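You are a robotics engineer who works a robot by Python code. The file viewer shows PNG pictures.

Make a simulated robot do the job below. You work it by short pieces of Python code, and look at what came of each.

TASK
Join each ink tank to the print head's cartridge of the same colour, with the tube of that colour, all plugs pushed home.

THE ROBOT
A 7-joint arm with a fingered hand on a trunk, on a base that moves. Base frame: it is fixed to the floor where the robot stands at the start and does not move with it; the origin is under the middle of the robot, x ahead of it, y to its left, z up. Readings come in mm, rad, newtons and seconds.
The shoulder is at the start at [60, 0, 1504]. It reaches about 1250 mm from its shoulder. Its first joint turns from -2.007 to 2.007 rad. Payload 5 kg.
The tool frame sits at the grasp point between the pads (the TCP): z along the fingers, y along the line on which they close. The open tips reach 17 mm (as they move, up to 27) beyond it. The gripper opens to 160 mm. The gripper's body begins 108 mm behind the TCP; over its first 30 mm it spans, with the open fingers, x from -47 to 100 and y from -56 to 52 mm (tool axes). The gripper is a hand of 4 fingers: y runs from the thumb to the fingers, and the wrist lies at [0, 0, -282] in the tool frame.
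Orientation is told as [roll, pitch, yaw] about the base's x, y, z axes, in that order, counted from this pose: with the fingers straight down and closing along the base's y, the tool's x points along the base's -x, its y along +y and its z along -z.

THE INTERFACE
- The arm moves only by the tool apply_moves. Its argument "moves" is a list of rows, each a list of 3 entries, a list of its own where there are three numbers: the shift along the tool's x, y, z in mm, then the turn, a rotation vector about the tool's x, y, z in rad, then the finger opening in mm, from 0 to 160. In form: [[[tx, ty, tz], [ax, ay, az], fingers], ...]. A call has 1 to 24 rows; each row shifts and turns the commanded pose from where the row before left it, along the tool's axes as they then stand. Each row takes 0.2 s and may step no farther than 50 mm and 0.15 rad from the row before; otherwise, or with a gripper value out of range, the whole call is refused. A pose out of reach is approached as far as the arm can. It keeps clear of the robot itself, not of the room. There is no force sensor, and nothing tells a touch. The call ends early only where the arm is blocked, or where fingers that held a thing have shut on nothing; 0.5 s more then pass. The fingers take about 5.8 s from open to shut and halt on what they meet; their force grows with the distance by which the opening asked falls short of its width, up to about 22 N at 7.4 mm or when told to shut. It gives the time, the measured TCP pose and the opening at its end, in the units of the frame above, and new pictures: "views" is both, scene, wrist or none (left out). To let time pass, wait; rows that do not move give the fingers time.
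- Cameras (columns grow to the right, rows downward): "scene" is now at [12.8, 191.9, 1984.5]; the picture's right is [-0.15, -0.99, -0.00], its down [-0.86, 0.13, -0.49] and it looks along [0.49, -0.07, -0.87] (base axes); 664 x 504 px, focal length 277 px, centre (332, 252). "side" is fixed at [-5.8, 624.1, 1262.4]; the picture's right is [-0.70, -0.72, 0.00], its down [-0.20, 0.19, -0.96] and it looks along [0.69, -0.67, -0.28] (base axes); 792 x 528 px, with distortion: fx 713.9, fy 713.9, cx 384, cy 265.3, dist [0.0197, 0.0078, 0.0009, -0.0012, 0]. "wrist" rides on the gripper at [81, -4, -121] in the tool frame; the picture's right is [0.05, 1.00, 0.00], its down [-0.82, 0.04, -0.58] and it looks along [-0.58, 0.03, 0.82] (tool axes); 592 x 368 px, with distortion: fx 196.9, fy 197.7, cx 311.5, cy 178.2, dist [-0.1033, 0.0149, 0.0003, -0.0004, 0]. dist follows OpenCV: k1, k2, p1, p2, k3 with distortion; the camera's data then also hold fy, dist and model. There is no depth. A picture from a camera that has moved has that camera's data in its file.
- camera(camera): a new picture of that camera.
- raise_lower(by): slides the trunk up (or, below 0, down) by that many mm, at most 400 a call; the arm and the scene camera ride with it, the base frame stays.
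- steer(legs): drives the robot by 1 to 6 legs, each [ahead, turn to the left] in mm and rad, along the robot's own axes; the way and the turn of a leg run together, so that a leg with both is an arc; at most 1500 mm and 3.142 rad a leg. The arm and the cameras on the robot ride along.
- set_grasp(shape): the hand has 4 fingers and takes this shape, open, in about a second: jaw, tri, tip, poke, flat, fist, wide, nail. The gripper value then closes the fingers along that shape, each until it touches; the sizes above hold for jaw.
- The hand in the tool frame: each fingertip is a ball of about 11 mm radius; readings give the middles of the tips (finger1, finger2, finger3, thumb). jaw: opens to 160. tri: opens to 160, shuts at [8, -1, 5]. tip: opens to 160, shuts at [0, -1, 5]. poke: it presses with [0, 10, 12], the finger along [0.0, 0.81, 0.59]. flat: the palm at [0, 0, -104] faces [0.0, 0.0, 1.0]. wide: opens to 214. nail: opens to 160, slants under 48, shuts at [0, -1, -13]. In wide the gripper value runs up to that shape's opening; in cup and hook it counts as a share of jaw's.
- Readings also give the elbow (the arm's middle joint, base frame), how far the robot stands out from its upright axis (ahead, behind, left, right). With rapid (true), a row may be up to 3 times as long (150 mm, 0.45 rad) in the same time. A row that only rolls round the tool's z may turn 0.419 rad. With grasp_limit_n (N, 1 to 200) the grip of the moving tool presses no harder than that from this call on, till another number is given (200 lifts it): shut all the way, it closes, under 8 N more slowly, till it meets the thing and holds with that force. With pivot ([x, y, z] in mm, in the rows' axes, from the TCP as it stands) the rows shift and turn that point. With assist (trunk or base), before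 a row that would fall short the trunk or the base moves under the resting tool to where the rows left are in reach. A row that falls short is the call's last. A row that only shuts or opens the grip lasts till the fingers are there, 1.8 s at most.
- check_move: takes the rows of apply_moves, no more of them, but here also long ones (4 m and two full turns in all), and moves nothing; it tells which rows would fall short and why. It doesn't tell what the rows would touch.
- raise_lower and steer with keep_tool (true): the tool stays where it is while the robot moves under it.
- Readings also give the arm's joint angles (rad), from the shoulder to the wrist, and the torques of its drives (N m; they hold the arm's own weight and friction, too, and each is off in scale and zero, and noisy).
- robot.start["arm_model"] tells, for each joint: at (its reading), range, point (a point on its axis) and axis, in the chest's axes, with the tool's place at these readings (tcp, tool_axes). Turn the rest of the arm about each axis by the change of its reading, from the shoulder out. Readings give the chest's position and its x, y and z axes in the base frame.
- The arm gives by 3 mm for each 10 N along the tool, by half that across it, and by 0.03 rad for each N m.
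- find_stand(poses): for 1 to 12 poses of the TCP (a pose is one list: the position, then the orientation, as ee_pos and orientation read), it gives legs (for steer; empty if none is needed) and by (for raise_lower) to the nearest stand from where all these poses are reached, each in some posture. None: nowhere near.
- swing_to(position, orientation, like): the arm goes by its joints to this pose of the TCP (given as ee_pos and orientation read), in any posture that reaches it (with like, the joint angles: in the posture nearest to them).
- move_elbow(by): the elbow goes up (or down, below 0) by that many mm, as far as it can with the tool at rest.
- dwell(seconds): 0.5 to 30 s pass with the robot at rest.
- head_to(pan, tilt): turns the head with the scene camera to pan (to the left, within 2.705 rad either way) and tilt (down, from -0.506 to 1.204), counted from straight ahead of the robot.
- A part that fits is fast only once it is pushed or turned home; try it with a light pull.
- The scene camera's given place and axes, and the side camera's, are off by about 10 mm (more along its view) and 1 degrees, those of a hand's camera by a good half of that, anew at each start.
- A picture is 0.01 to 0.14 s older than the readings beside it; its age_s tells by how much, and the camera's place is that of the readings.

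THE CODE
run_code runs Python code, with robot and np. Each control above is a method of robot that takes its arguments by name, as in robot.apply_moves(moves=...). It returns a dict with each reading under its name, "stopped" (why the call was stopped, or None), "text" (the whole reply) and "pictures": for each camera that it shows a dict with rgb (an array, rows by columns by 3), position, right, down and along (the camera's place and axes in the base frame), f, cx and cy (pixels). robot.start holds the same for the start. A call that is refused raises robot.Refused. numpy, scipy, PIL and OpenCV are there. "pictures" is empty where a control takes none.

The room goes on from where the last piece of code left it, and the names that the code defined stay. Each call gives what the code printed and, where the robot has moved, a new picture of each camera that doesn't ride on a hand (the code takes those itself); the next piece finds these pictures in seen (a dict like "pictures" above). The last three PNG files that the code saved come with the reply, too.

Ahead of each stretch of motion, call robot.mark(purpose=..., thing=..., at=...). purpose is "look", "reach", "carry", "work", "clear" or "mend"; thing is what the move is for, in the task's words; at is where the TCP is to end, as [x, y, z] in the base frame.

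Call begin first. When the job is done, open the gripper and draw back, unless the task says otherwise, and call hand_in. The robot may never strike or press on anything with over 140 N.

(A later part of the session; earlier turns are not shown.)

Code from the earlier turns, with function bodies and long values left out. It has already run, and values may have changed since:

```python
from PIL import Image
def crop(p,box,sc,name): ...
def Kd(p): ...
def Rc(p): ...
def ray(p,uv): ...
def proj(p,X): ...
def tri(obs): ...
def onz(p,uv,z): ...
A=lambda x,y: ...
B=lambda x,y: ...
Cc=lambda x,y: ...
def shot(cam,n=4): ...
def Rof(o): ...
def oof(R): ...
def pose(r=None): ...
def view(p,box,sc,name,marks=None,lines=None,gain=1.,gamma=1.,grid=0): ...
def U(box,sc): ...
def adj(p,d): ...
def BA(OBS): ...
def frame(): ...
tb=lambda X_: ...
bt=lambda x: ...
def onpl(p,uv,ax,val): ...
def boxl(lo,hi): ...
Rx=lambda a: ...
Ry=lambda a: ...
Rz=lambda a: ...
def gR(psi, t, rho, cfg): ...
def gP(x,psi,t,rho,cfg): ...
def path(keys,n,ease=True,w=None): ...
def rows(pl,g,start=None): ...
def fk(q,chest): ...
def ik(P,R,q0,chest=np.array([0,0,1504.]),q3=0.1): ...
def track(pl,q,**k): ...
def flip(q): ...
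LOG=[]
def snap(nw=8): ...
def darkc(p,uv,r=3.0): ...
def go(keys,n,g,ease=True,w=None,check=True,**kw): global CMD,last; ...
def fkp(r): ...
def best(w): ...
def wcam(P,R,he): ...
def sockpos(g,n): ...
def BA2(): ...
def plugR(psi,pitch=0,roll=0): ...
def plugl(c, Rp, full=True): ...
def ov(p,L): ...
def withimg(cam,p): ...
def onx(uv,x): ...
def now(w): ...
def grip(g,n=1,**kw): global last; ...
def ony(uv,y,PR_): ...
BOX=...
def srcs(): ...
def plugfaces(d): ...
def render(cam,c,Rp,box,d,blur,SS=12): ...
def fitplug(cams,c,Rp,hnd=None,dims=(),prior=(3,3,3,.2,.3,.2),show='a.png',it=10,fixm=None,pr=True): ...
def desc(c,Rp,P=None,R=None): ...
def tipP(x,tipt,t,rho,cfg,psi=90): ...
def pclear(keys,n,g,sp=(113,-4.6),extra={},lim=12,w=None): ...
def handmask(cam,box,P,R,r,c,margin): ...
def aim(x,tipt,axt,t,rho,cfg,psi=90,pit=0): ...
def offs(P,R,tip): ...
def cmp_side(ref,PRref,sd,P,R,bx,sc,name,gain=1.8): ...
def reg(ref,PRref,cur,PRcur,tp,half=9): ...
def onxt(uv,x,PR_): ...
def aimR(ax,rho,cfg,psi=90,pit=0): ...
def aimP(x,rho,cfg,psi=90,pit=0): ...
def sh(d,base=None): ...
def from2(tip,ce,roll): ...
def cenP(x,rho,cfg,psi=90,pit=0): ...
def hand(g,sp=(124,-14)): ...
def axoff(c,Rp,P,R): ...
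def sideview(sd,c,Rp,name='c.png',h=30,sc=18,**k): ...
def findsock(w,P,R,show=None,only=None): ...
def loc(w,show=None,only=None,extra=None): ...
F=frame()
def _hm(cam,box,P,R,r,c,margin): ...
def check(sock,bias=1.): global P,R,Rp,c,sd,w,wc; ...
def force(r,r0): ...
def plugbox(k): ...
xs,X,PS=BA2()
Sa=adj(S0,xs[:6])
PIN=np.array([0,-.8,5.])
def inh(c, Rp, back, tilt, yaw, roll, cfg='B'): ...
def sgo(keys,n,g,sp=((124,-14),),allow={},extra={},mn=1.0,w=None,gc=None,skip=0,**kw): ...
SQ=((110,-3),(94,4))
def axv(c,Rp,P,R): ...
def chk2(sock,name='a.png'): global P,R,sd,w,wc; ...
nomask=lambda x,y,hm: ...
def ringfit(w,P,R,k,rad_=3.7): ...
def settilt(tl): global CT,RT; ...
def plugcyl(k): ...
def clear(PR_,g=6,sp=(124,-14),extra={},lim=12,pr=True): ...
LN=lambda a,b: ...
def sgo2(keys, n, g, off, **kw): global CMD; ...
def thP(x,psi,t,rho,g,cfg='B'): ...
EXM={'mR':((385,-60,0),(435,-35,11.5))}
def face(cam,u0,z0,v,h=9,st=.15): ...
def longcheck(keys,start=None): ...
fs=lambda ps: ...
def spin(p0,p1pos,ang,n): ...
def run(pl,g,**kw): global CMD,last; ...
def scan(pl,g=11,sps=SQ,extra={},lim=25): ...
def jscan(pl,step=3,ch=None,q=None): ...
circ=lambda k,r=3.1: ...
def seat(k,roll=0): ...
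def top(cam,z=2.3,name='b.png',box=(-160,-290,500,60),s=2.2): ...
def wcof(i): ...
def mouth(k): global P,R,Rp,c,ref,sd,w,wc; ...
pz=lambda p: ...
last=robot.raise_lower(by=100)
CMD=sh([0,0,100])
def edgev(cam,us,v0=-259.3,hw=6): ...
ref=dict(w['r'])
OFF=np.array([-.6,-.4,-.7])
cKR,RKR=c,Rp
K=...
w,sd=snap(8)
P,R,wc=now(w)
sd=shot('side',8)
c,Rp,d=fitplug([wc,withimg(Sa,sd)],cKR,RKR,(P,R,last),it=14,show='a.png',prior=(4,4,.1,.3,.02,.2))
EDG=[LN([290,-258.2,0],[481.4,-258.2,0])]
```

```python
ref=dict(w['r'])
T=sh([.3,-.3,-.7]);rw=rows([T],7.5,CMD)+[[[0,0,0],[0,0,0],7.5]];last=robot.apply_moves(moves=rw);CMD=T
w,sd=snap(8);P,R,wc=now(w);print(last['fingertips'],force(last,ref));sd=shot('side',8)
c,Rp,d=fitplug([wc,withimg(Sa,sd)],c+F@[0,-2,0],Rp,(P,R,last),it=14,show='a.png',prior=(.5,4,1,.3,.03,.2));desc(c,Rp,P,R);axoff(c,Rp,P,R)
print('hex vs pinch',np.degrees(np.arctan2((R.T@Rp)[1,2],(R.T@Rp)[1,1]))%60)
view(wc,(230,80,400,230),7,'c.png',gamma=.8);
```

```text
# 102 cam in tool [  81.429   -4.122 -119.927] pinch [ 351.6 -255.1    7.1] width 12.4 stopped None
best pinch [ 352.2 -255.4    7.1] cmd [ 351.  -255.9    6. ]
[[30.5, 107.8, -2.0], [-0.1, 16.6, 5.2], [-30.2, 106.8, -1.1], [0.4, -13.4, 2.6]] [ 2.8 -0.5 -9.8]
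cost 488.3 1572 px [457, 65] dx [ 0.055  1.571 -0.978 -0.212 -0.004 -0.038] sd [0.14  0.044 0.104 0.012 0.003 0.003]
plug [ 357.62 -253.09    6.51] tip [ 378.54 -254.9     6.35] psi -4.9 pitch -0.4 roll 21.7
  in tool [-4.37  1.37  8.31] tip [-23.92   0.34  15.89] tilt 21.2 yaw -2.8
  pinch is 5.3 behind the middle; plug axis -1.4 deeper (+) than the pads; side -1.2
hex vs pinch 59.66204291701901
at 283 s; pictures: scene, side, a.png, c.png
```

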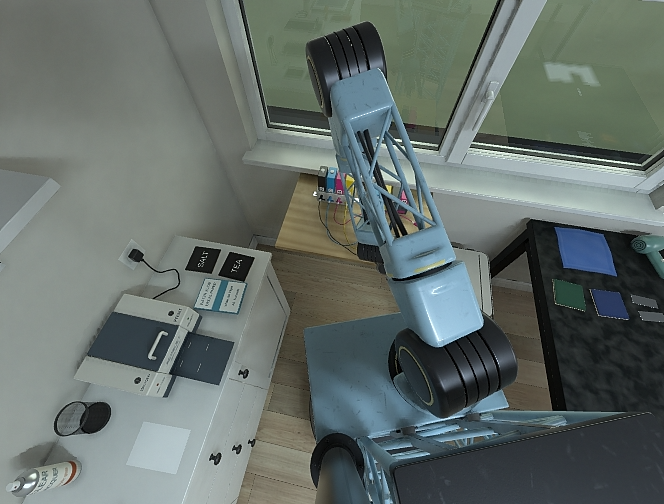

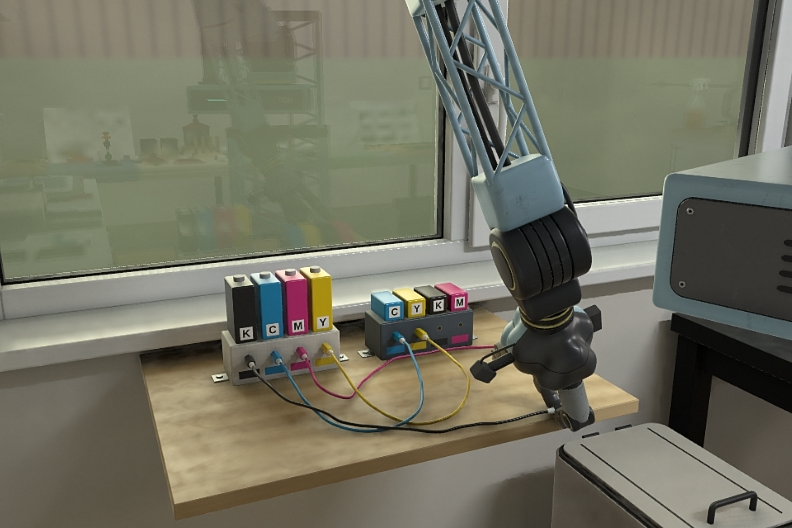

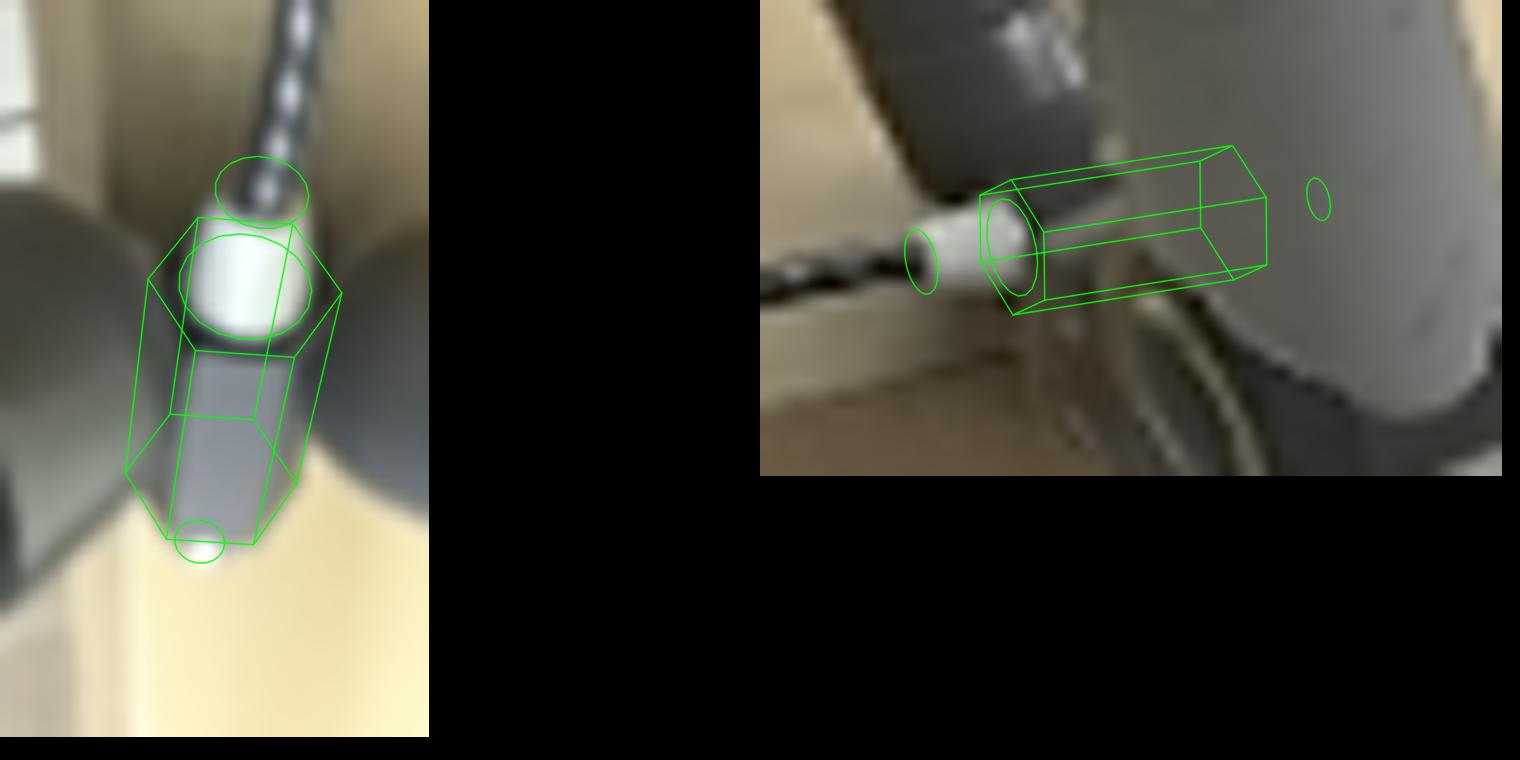

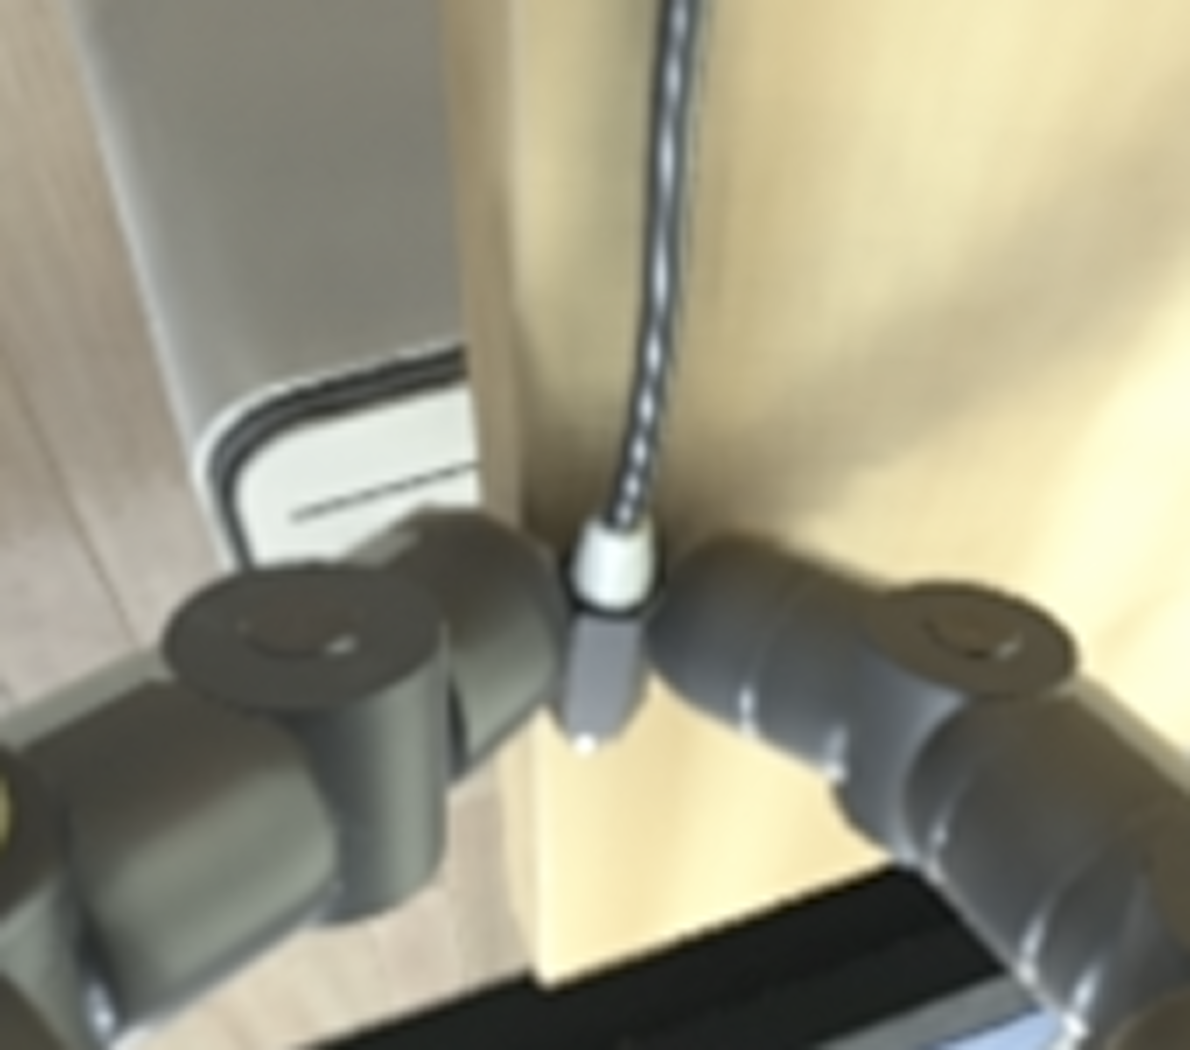

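```python
ims=[view(wcof(i),(290,140,340,196),11,None,gamma=.6,lines=[np.array([[290,166],[340,166]])]) for i in(77,90,102)]
Image.fromarray(np.hstack(ims)).save('a.png')
for z in(5.7,6.5):
    c_,Rp_,d=fitplug([wc,withimg(Sa,sd)],bt([357.8,-253.1,z]),Rp,(P,R,last),it=8,show=None,prior=(3,4,3,.3,.03,.2));desc(c_,Rp_,P,R);axoff(c_,Rp_,P,R)
c_,Rp_,d=fitplug([wc],c,Rp,(P,R,last),it=10,show=None,prior=(6,4,6,.3,.1,.2));desc(c_,Rp_,P,R);axoff(c_,Rp_,P,R)
```

```text
cost 493.0 1581 px [460, 65] dx [-0.336  0.28   0.847 -0.004  0.001  0.001] sd [0.154 0.052 0.117 0.011 0.003 0.003]
plug [ 357.47 -253.12    6.59] tip [ 378.39 -254.9     6.42] psi -4.8 pitch -0.5 roll 21.4
  in tool [-4.26  1.36  8.17] tip [-23.81   0.37  15.78] tilt 21.2 yaw -2.7
  pinch is 5.1 behind the middle; plug axis -1.3 deeper (+) than the pads; side -1.2
cost 496.6 1584 px [461, 65] dx [-0.334 -0.045  0.123 -0.016  0.     0.   ] sd [0.138 0.048 0.104 0.012 0.003 0.003]
plug [ 357.46 -253.16    6.6 ] tip [ 378.38 -254.96    6.44] psi -4.9 pitch -0.4 roll 20.7
  in tool [-4.26  1.33  8.15] tip [-23.82   0.32  15.74] tilt 21.2 yaw -2.8
  pinch is 5.1 behind the middle; plug axis -1.3 deeper (+) than the pads; side -1.3
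cost 361.8 1353 px [449] dx [ 2.903  0.324 -1.956 -0.001 -0.016 -0.002] sd [0.283 0.058 0.199 0.013 0.004 0.003]
plug [ 360.59 -252.32    4.79] tip [ 381.49 -254.29    4.93] psi -5.4 pitch 0.4 roll 21.6
  in tool [-6.38  1.56 11.19] tip [-26.06   0.5   18.45] tilt 20.2 yaw -2.9
  pinch is 8.1 behind the middle; plug axis -3.5 deeper (+) than the pads; side -1.0
at 283 s; pictures: a.png
```

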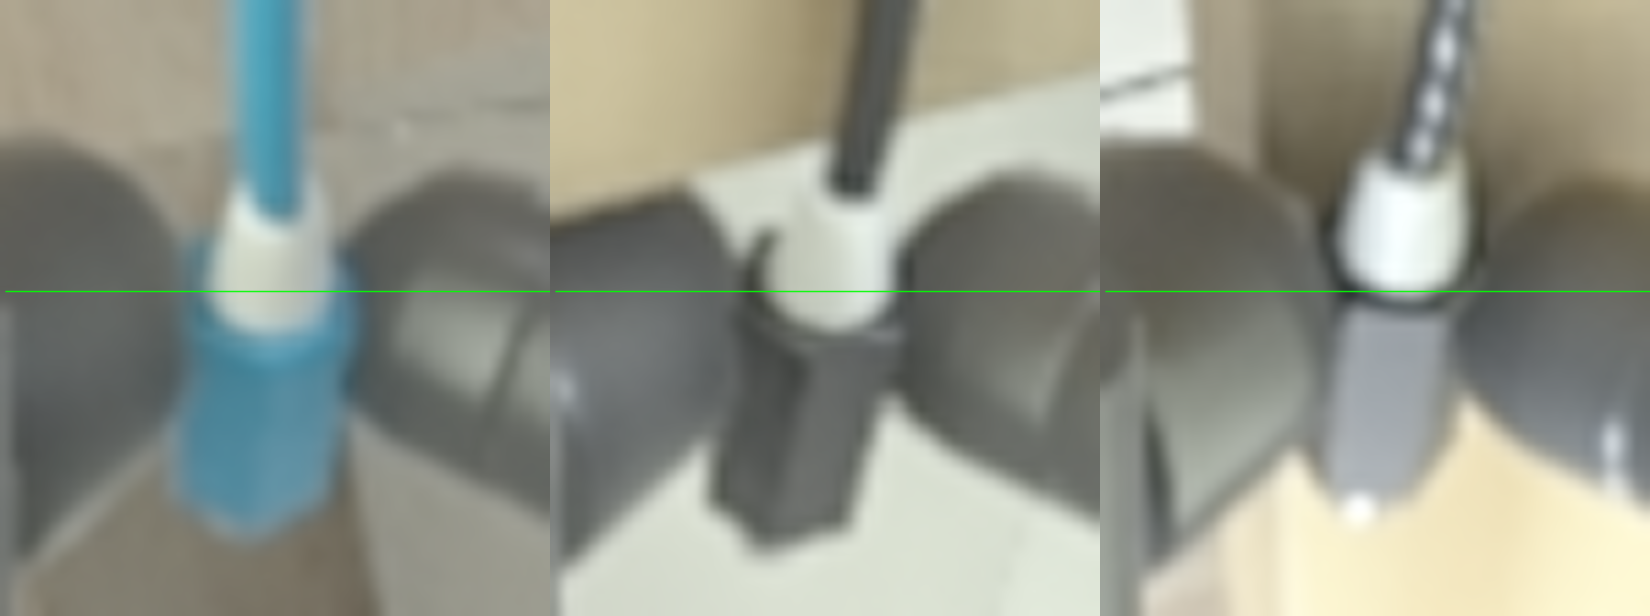

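```python
CT=np.array([-4.3,1.35,8.2]);RT=R.T@Rp
robot.mark(purpose='carry',thing='black tube, plug for the print head',at=aimP(tb(X['hK']),42,'A')[0].tolist())
K=[sh([0,-1,9]),cenP([354,-232,27],22,'A',0,0)]
sgo(K,7,[7.5]*3+[3.5]*4,sp=SQ,gc=7,mn=0,skip=1,w=[1,1.6])
w,sd=snap(8);P,R,wc=now(w);print(last['fingertips']);sd=shot('side',8)
c,Rp,d=fitplug([wc,withimg(Sa,sd)],P+R@CT,R@RT,(P,R,last),it=10,show='b.png',prior=(1,2,1,.3,.1,.2));desc(c,Rp,P,R);axoff(c,Rp,P,R)
def cmpv(ii):Image.fromarray(np.hstack([view(wcof(i),(290,140,340,196),11,None,gamma=.6,lines=[np.array([[290,166],[340,166]])]) for i in ii])).save('a.png')
cmpv([102,len(LOG)-1])
```

```text
{'f2-table': (4.0, 1), 'th-table': (1.7, 1)}
err [1.7 2.6 1.2] [-0.002 -0.004  0.001] q [-0.236, 1.012, -0.218, 2.445, 0.653, -0.571, -0.075] None w 11.0
# 103 cam in tool [  82.733   -7.451 -120.556] pinch [ 350.7 -232.2   28.6] width 11.0 stopped None
best pinch [ 350.3 -233.5   28.1] cmd [ 348.9 -234.8   27.4]
[[29.7, 94.3, 4.9], [0.2, 14.5, 6.0], [-29.6, 105.0, -0.4], [-0.1, -15.3, 3.3]]
cost 428.7 1506 px [442, 58] dx [ 1.579 -0.28  -1.5    0.079 -0.013  0.009] sd [0.106 0.032 0.076 0.011 0.003 0.002]
plug [ 356.94 -230.43   26.22] tip [ 377.93 -230.37   26.6 ] psi 0.2 pitch 1.0 roll 27.1
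  in tool [-5.22  1.   10.17] tip [-24.88   0.16  17.49] tilt 20.4 yaw -2.3
  pinch is 6.6 behind the middle; plug axis -2.9 deeper (+) than the pads; side 0.4
at 285 s; pictures: scene, side, b.png, a.png
```

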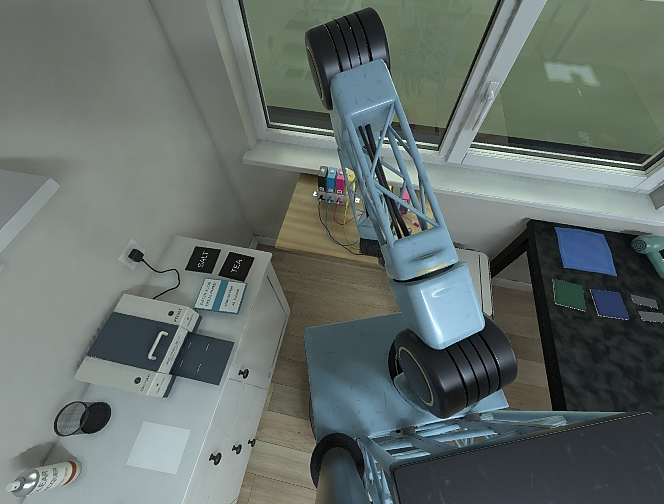

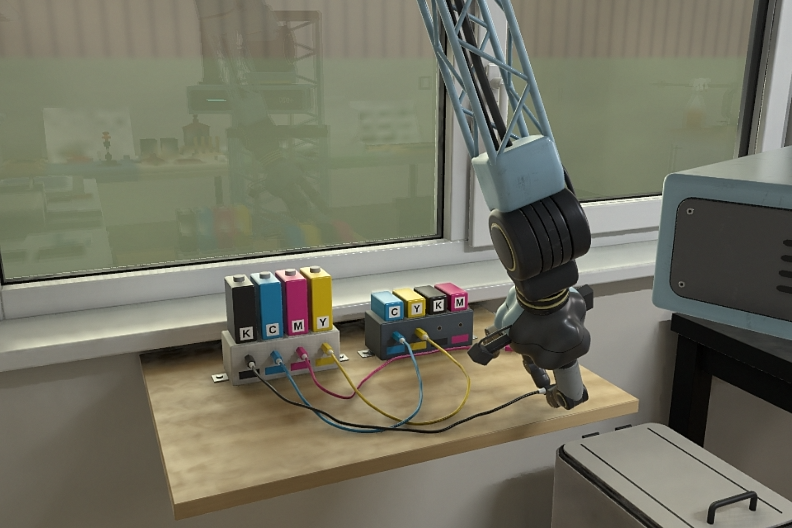

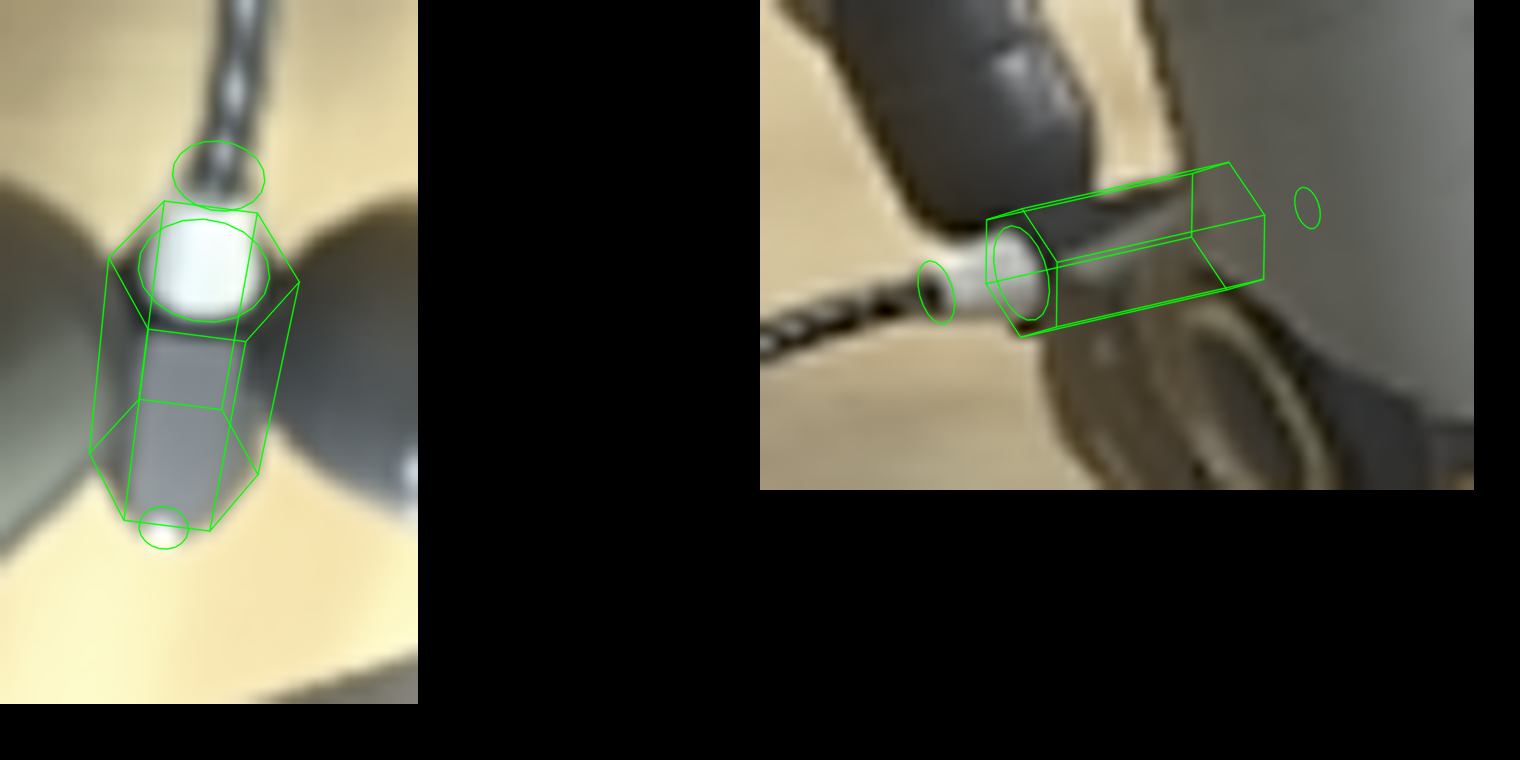

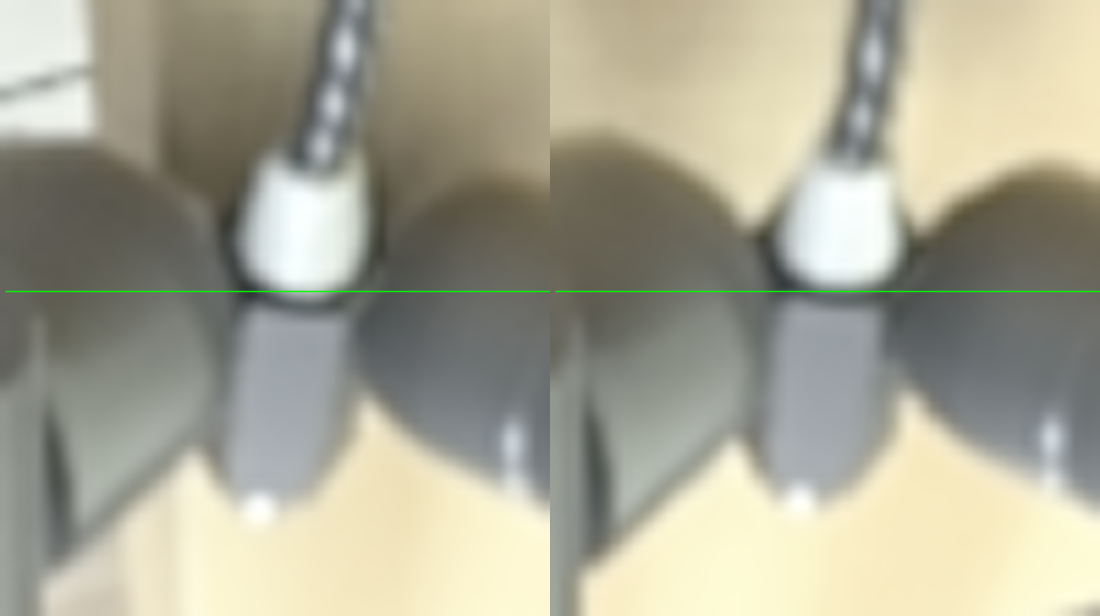

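```python
CT=np.array([-4.4,.95,9.0]);RT=R.T@Rp;S=tb(X['hK']);print(S)
K=[cenP([345,-208,82],22,'A',12,6),cenP([322,-135,100],29,'A',46,2),cenP([306,-70,62],39,'A',80,0),aimP(S+[0,-15,0],43,'A')]
pl=path([CMD]+K,22);scan(pl,7,extra=EXM);jscan(pl,2)
print([round(float(np.linalg.norm(tb(p[0]+p[1]@(CT-21*RT[:,0]))-[0,-34,40]))) for p in pl])
print(robot.check_move(moves=rows(pl,3.5,CMD))['text'])
for rho in(40,43,46):clear(aimP(S+[0,10,0],rho,'A'),6,SQ[1])
```

```text
[305.554   0.356  39.681]
{'th-table': (16.9, 21), 'f2-plughY': (17.6, 21), 'f3-carts': (17.9, 21), 'th-mR': (18.8, 21)}
1 [ 0.09  0.93  0.1   2.48  0.87 -0.78 -0.54] 0.0 [ 251. -256.  756.] [ 242. -339.  301.]
3 [ 0.09  0.87  0.1   2.5   0.81 -0.81 -0.65] 0.0 [ 256. -270.  779.] [ 244. -340.  321.]
5 [ 0.16  0.85  0.1   2.52  0.6  -0.84 -0.67] 0.0 [ 283. -268.  786.] [ 268. -339.  329.]
7 [ 0.24  0.84  0.1   2.53  0.38 -0.85 -0.7 ] 0.0 [ 316. -265.  790.] [ 294. -332.  332.]
9 [ 0.33  0.84  0.1   2.51  0.16 -0.85 -0.73] 0.0 [ 351. -262.  791.] [ 323. -320.  332.]
11 [ 0.42  0.85  0.1   2.48 -0.07 -0.83 -0.75] 0.0 [ 387. -260.  788.] [ 354. -304.  329.]
13 [ 0.5   0.87  0.1   2.43 -0.33 -0.79 -0.74] 0.0 [ 423. -256.  778.] [ 386. -283.  318.]
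15 [ 0.58  0.91  0.1   2.35 -0.59 -0.76 -0.7 ] 0.0 [ 455. -250.  762.] [ 417. -257.  301.]
17 [ 0.63  0.96  0.1   2.25 -0.87 -0.72 -0.61] 0.0 [ 481. -243.  741.] [ 447. -224.  280.]
19 [ 0.67  1.02  0.1   2.11 -1.19 -0.71 -0.45] 0.0 [ 502. -233.  714.] [ 475. -179.  255.]
21 [ 0.69  1.08  0.1   2.   -1.4  -0.73 -0.32] 0.0 [ 513. -225.  689.] [ 494. -141.  234.]
[385, 380, 375, 370, 364, 358, 353, 348, 343, 339, 335, 331, 327, 324, 320, 317, 314, 311, 308, 306, 306, 306]
every row is in reach
fingertips at the last pose, as now bent (base frame): [[661.0, -84.0, 911.0], [668.0, -154.0, 865.0], [709.0, -110.0, 939.0], [660.0, -177.0, 847.0]]
{'f2-headbase': 5.3, 'th-headbase': 2.8, 'f3-carts': 5.5}
{'f2-headbase': 5.3, 'th-headbase': 2.8, 'f2-carts': 11.9, 'f3-carts': 8.7}
{'f2-headbase': 5.3, 'th-headbase': 2.8, 'f2-carts': 11.8, 'f3-carts': 11.7}
at 285 s; pictures: scene, side
```

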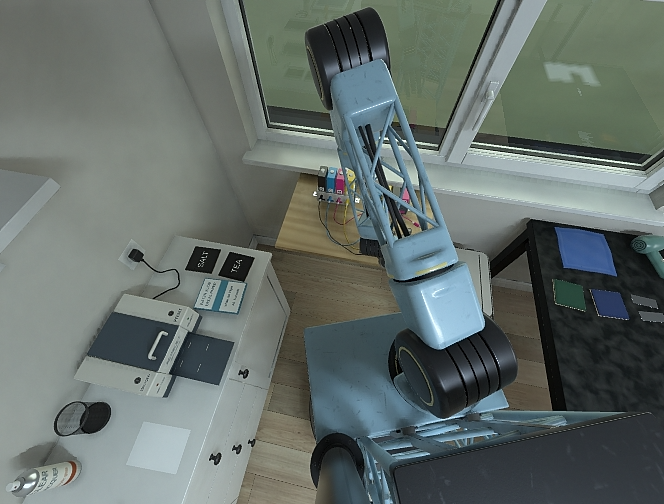

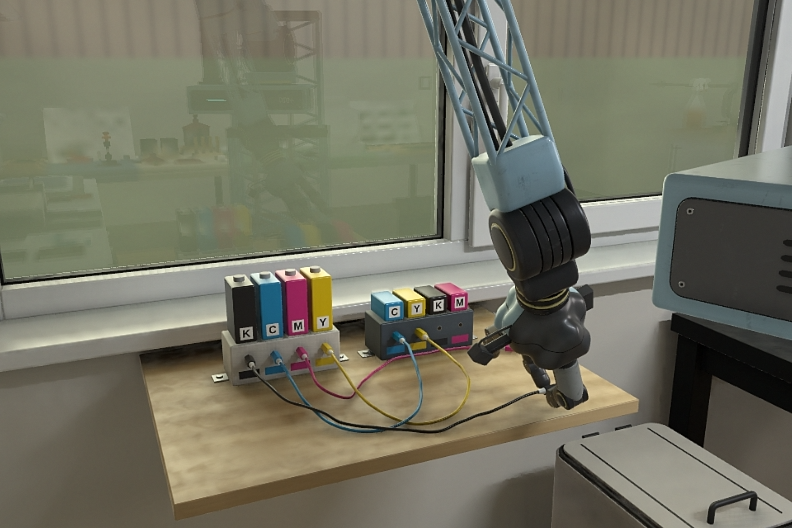

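```python
K=[cenP([378,-182,98],22,'A',14,6),cenP([366,-112,110],29,'A',46,2),cenP([316,-66,64],39,'A',80,0),aimP(S+[0,-15,0],43,'A')]
sgo(K,24,3.5,sp=SQ,gc=7,mn=3,extra=EXM,w=[2.2,2.8,3,1.8])
w,sd=snap(10);P,R,wc=loc(w,'c.png');print(last['fingertips']);sd=shot('side',8)
print('unmoved',tb(P+R@(CT+21*RT[:,0]))-S)
c,Rp,d=fitplug([wc,withimg(Sa,sd)],P+R@CT,R@RT,(P,R,last),it=10,show='b.png',prior=(.5,1,1,.2,.1,.1));desc(c,Rp,P,R);axoff(c,Rp,P,R)
cmpv([103,len(LOG)-1])
```

```text
{}
err [ 1.3  1.3 -1.7] [-0.002 -0.001 -0.003] q [0.414, 1.093, -0.208, 1.991, -1.307, -0.986, -0.243] None w 9.9
# 104 cam in tool [  81.977   -3.58  -121.667] pinch [309.8 -39.8  38.3] width 9.9 stopped None
loc [-1.279 -0.511  0.187 -0.     0.    -0.   ] {'hK': [0.07, -0.05]}
[[29.9, 95.7, 4.1], [0.2, 14.5, 6.0], [-30.0, 107.1, -0.5], [0.1, -15.5, 2.6]]
unmoved [  0.587 -14.256  -1.122]
cost 372.3 1458 px [452, 32] dx [ 0.538  0.305 -0.634  0.199 -0.003  0.031] sd [0.304 0.08  0.244 0.017 0.007 0.005]
plug [305.5  -34.36  38.32] tip [305.13 -13.37  38.93] psi 91.0 pitch 1.7 roll 59.2
  in tool [-4.71  1.29  9.76] tip [-24.45   1.07  16.92] tilt 19.9 yaw -0.6
  pinch is 6.0 behind the middle; plug axis -2.8 deeper (+) than the pads; side 0.8
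at 290 s; pictures: scene, side, c.png, b.png, a.png
```

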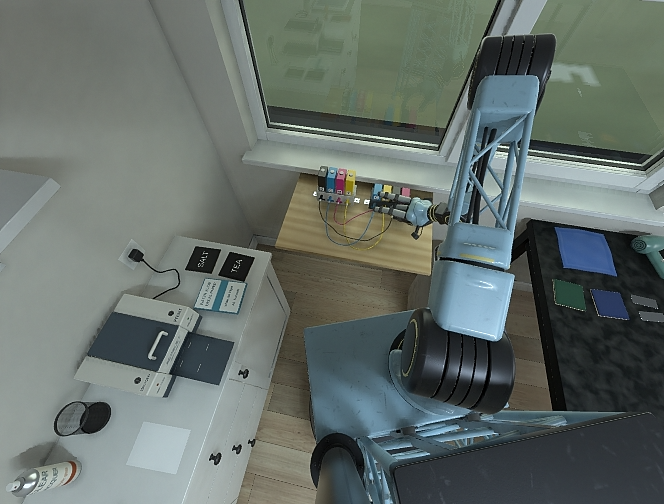

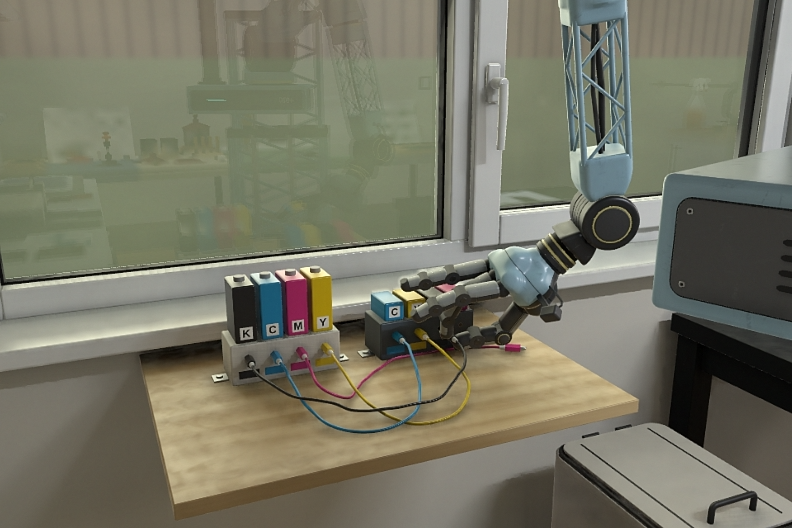

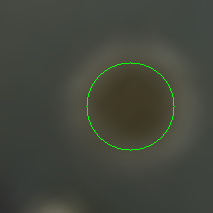

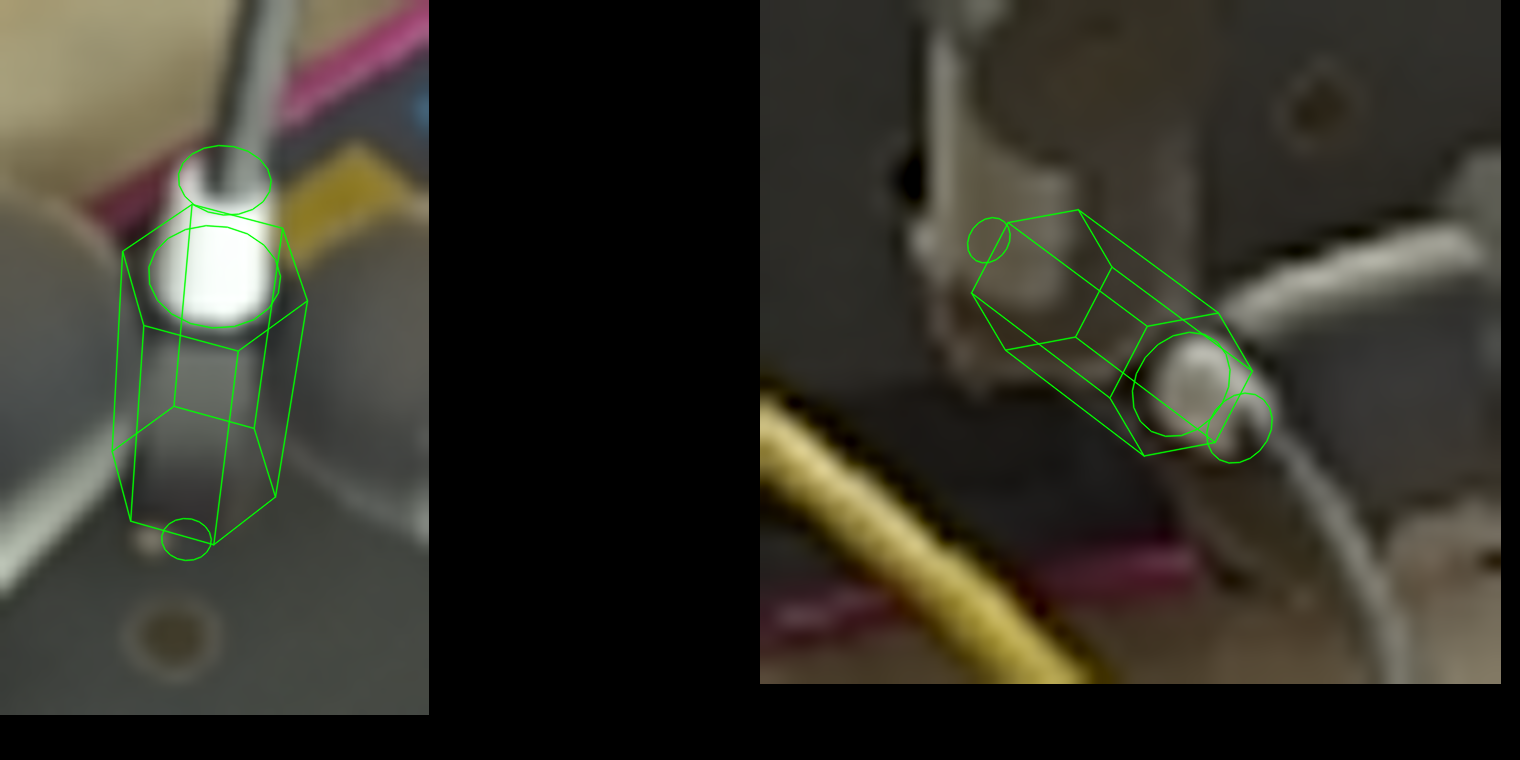

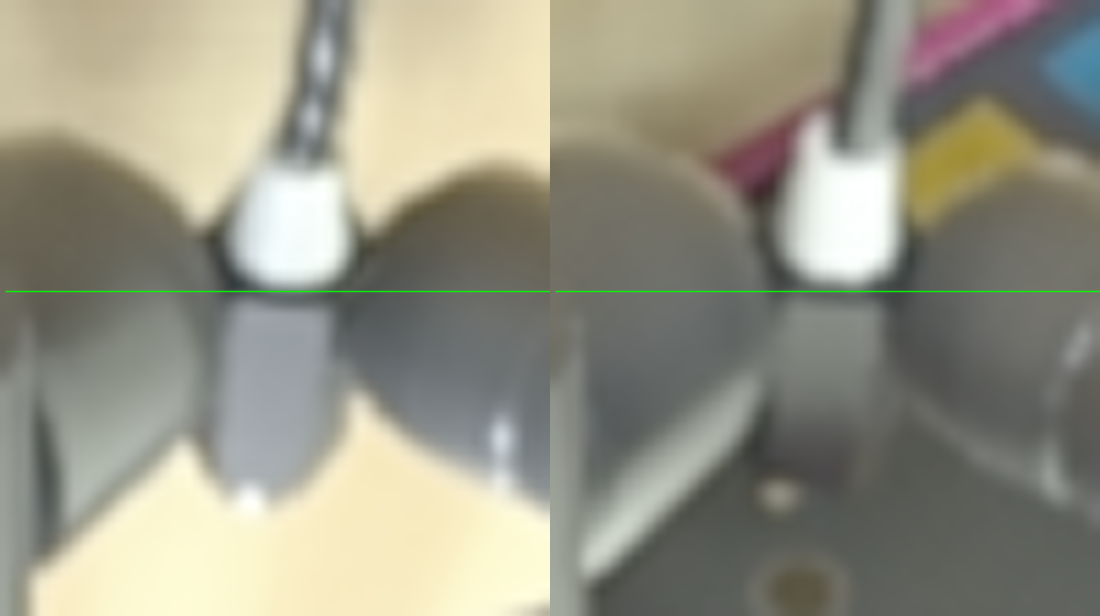

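```python
LOFF=(P-best(w)[0])*.6;w104=(P,R)
robot.mark(purpose='work',thing='black tube, plug into the print head',at=sh([0,23.5,.5])[0].tolist())
go([sh([0,11,0.3])],4,3.5,ease=False)
mouth('hK')
view(wc,(285,160,335,210),18,'b.png',gamma=1.2,gain=2);
```

```text
err [0.6 0.7 0.7] [-0.001 -0.003 -0.002] q [0.412, 1.093, -0.208, 1.969, -1.319, -0.979, -0.215] None w 9.9
# 105 cam in tool [  81.588   -4.675 -120.831] pinch [309.1 -29.4  41. ] width 9.9 stopped None
tip-socket [ 0.83 -3.4   0.8 ]
at 291 s; pictures: scene, side, a.png, b.png
```

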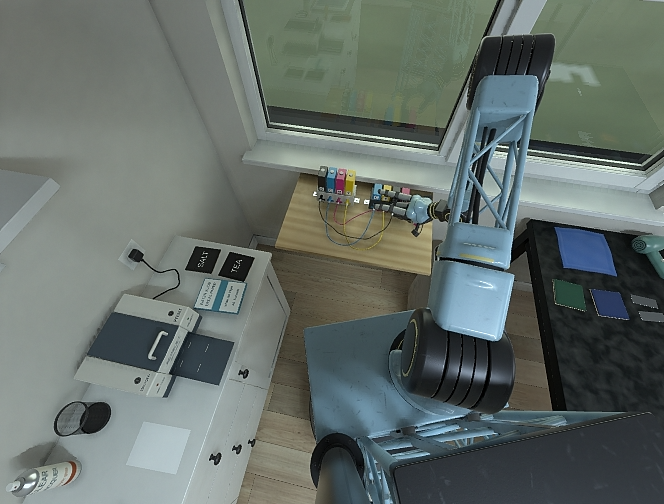

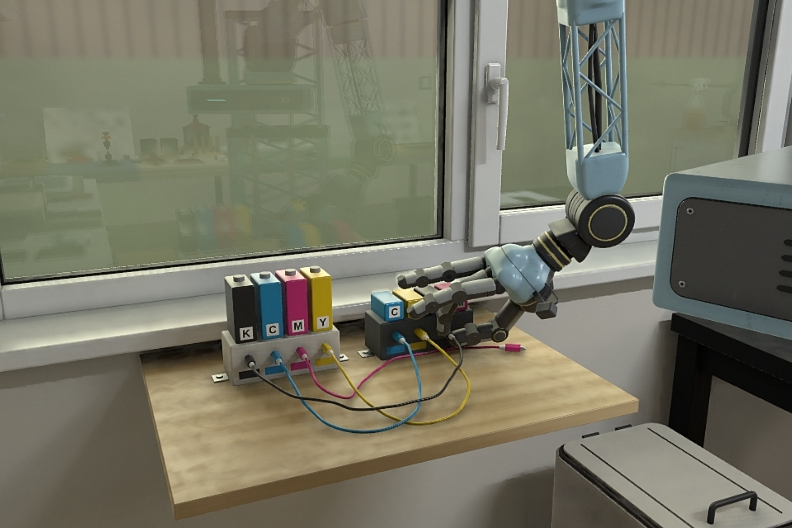

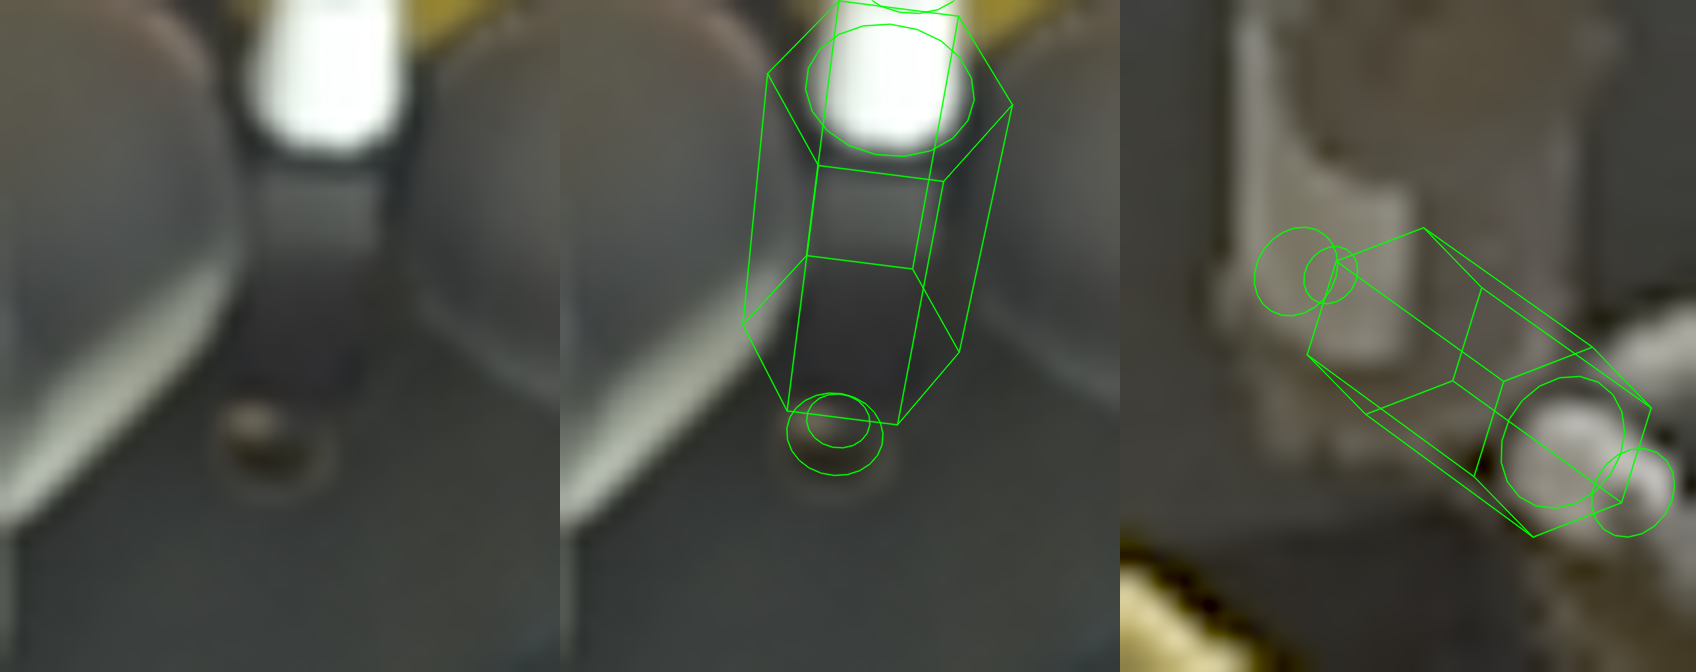

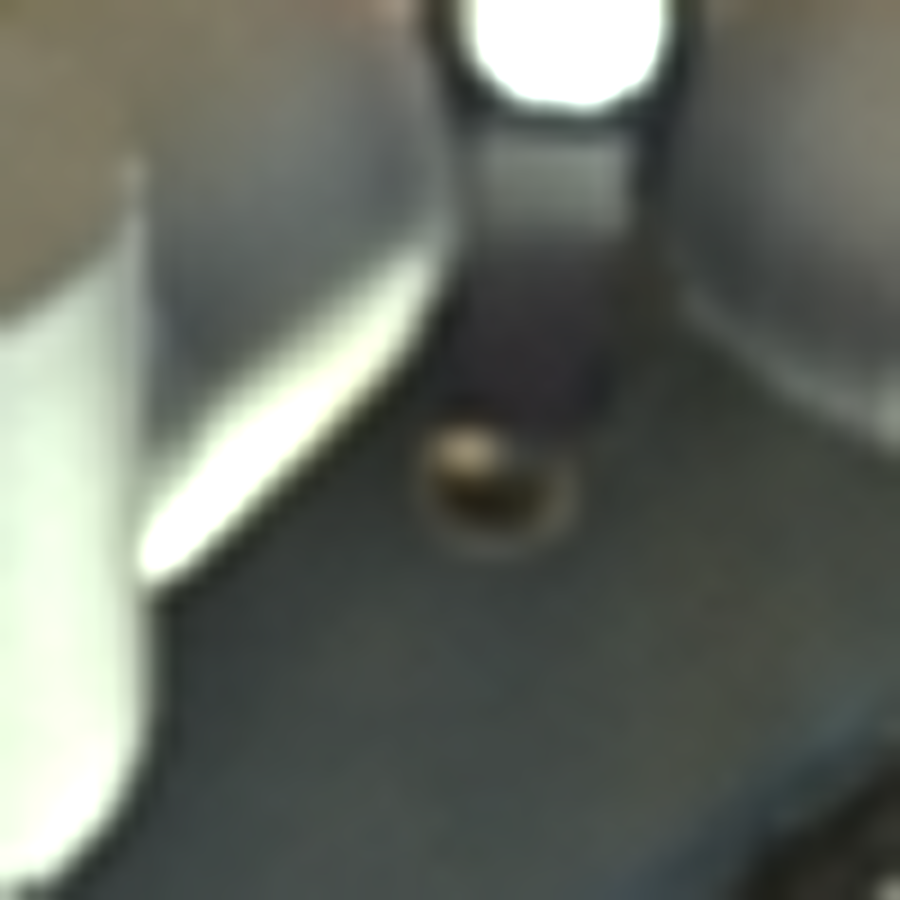

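```python
go([sh([-.5,2,-.5]),sh([-.5,7.2,-.5])],5,3.5,w=[1,1.5],ease=False)
chk2('hK');view(wc,(285,160,335,210),18,'b.png',gamma=1.2,gain=2);
```

```text
err [ 2.1 -0.3  0.7] [-0.002 -0.001 -0.003] q [0.41, 1.098, -0.208, 1.951, -1.326, -0.976, -0.199] None w 10.7
# 106 cam in tool [  81.911   -3.114 -119.982] pinch [310.1 -23.1  40.5] width 10.7 stopped None
best pinch [310.  -22.8  40. ] cmd [308.  -22.9  39.8]
[[29.9, 95.7, 4.1], [0.2, 14.5, 6.0], [-30.0, 107.1, -0.5], [0.5, -15.1, 2.6]] force [0.4 2.  1.2]
unmoved: tip-socket [1.45 3.24 0.09]
at 292 s; pictures: scene, side, a.png, b.png
```

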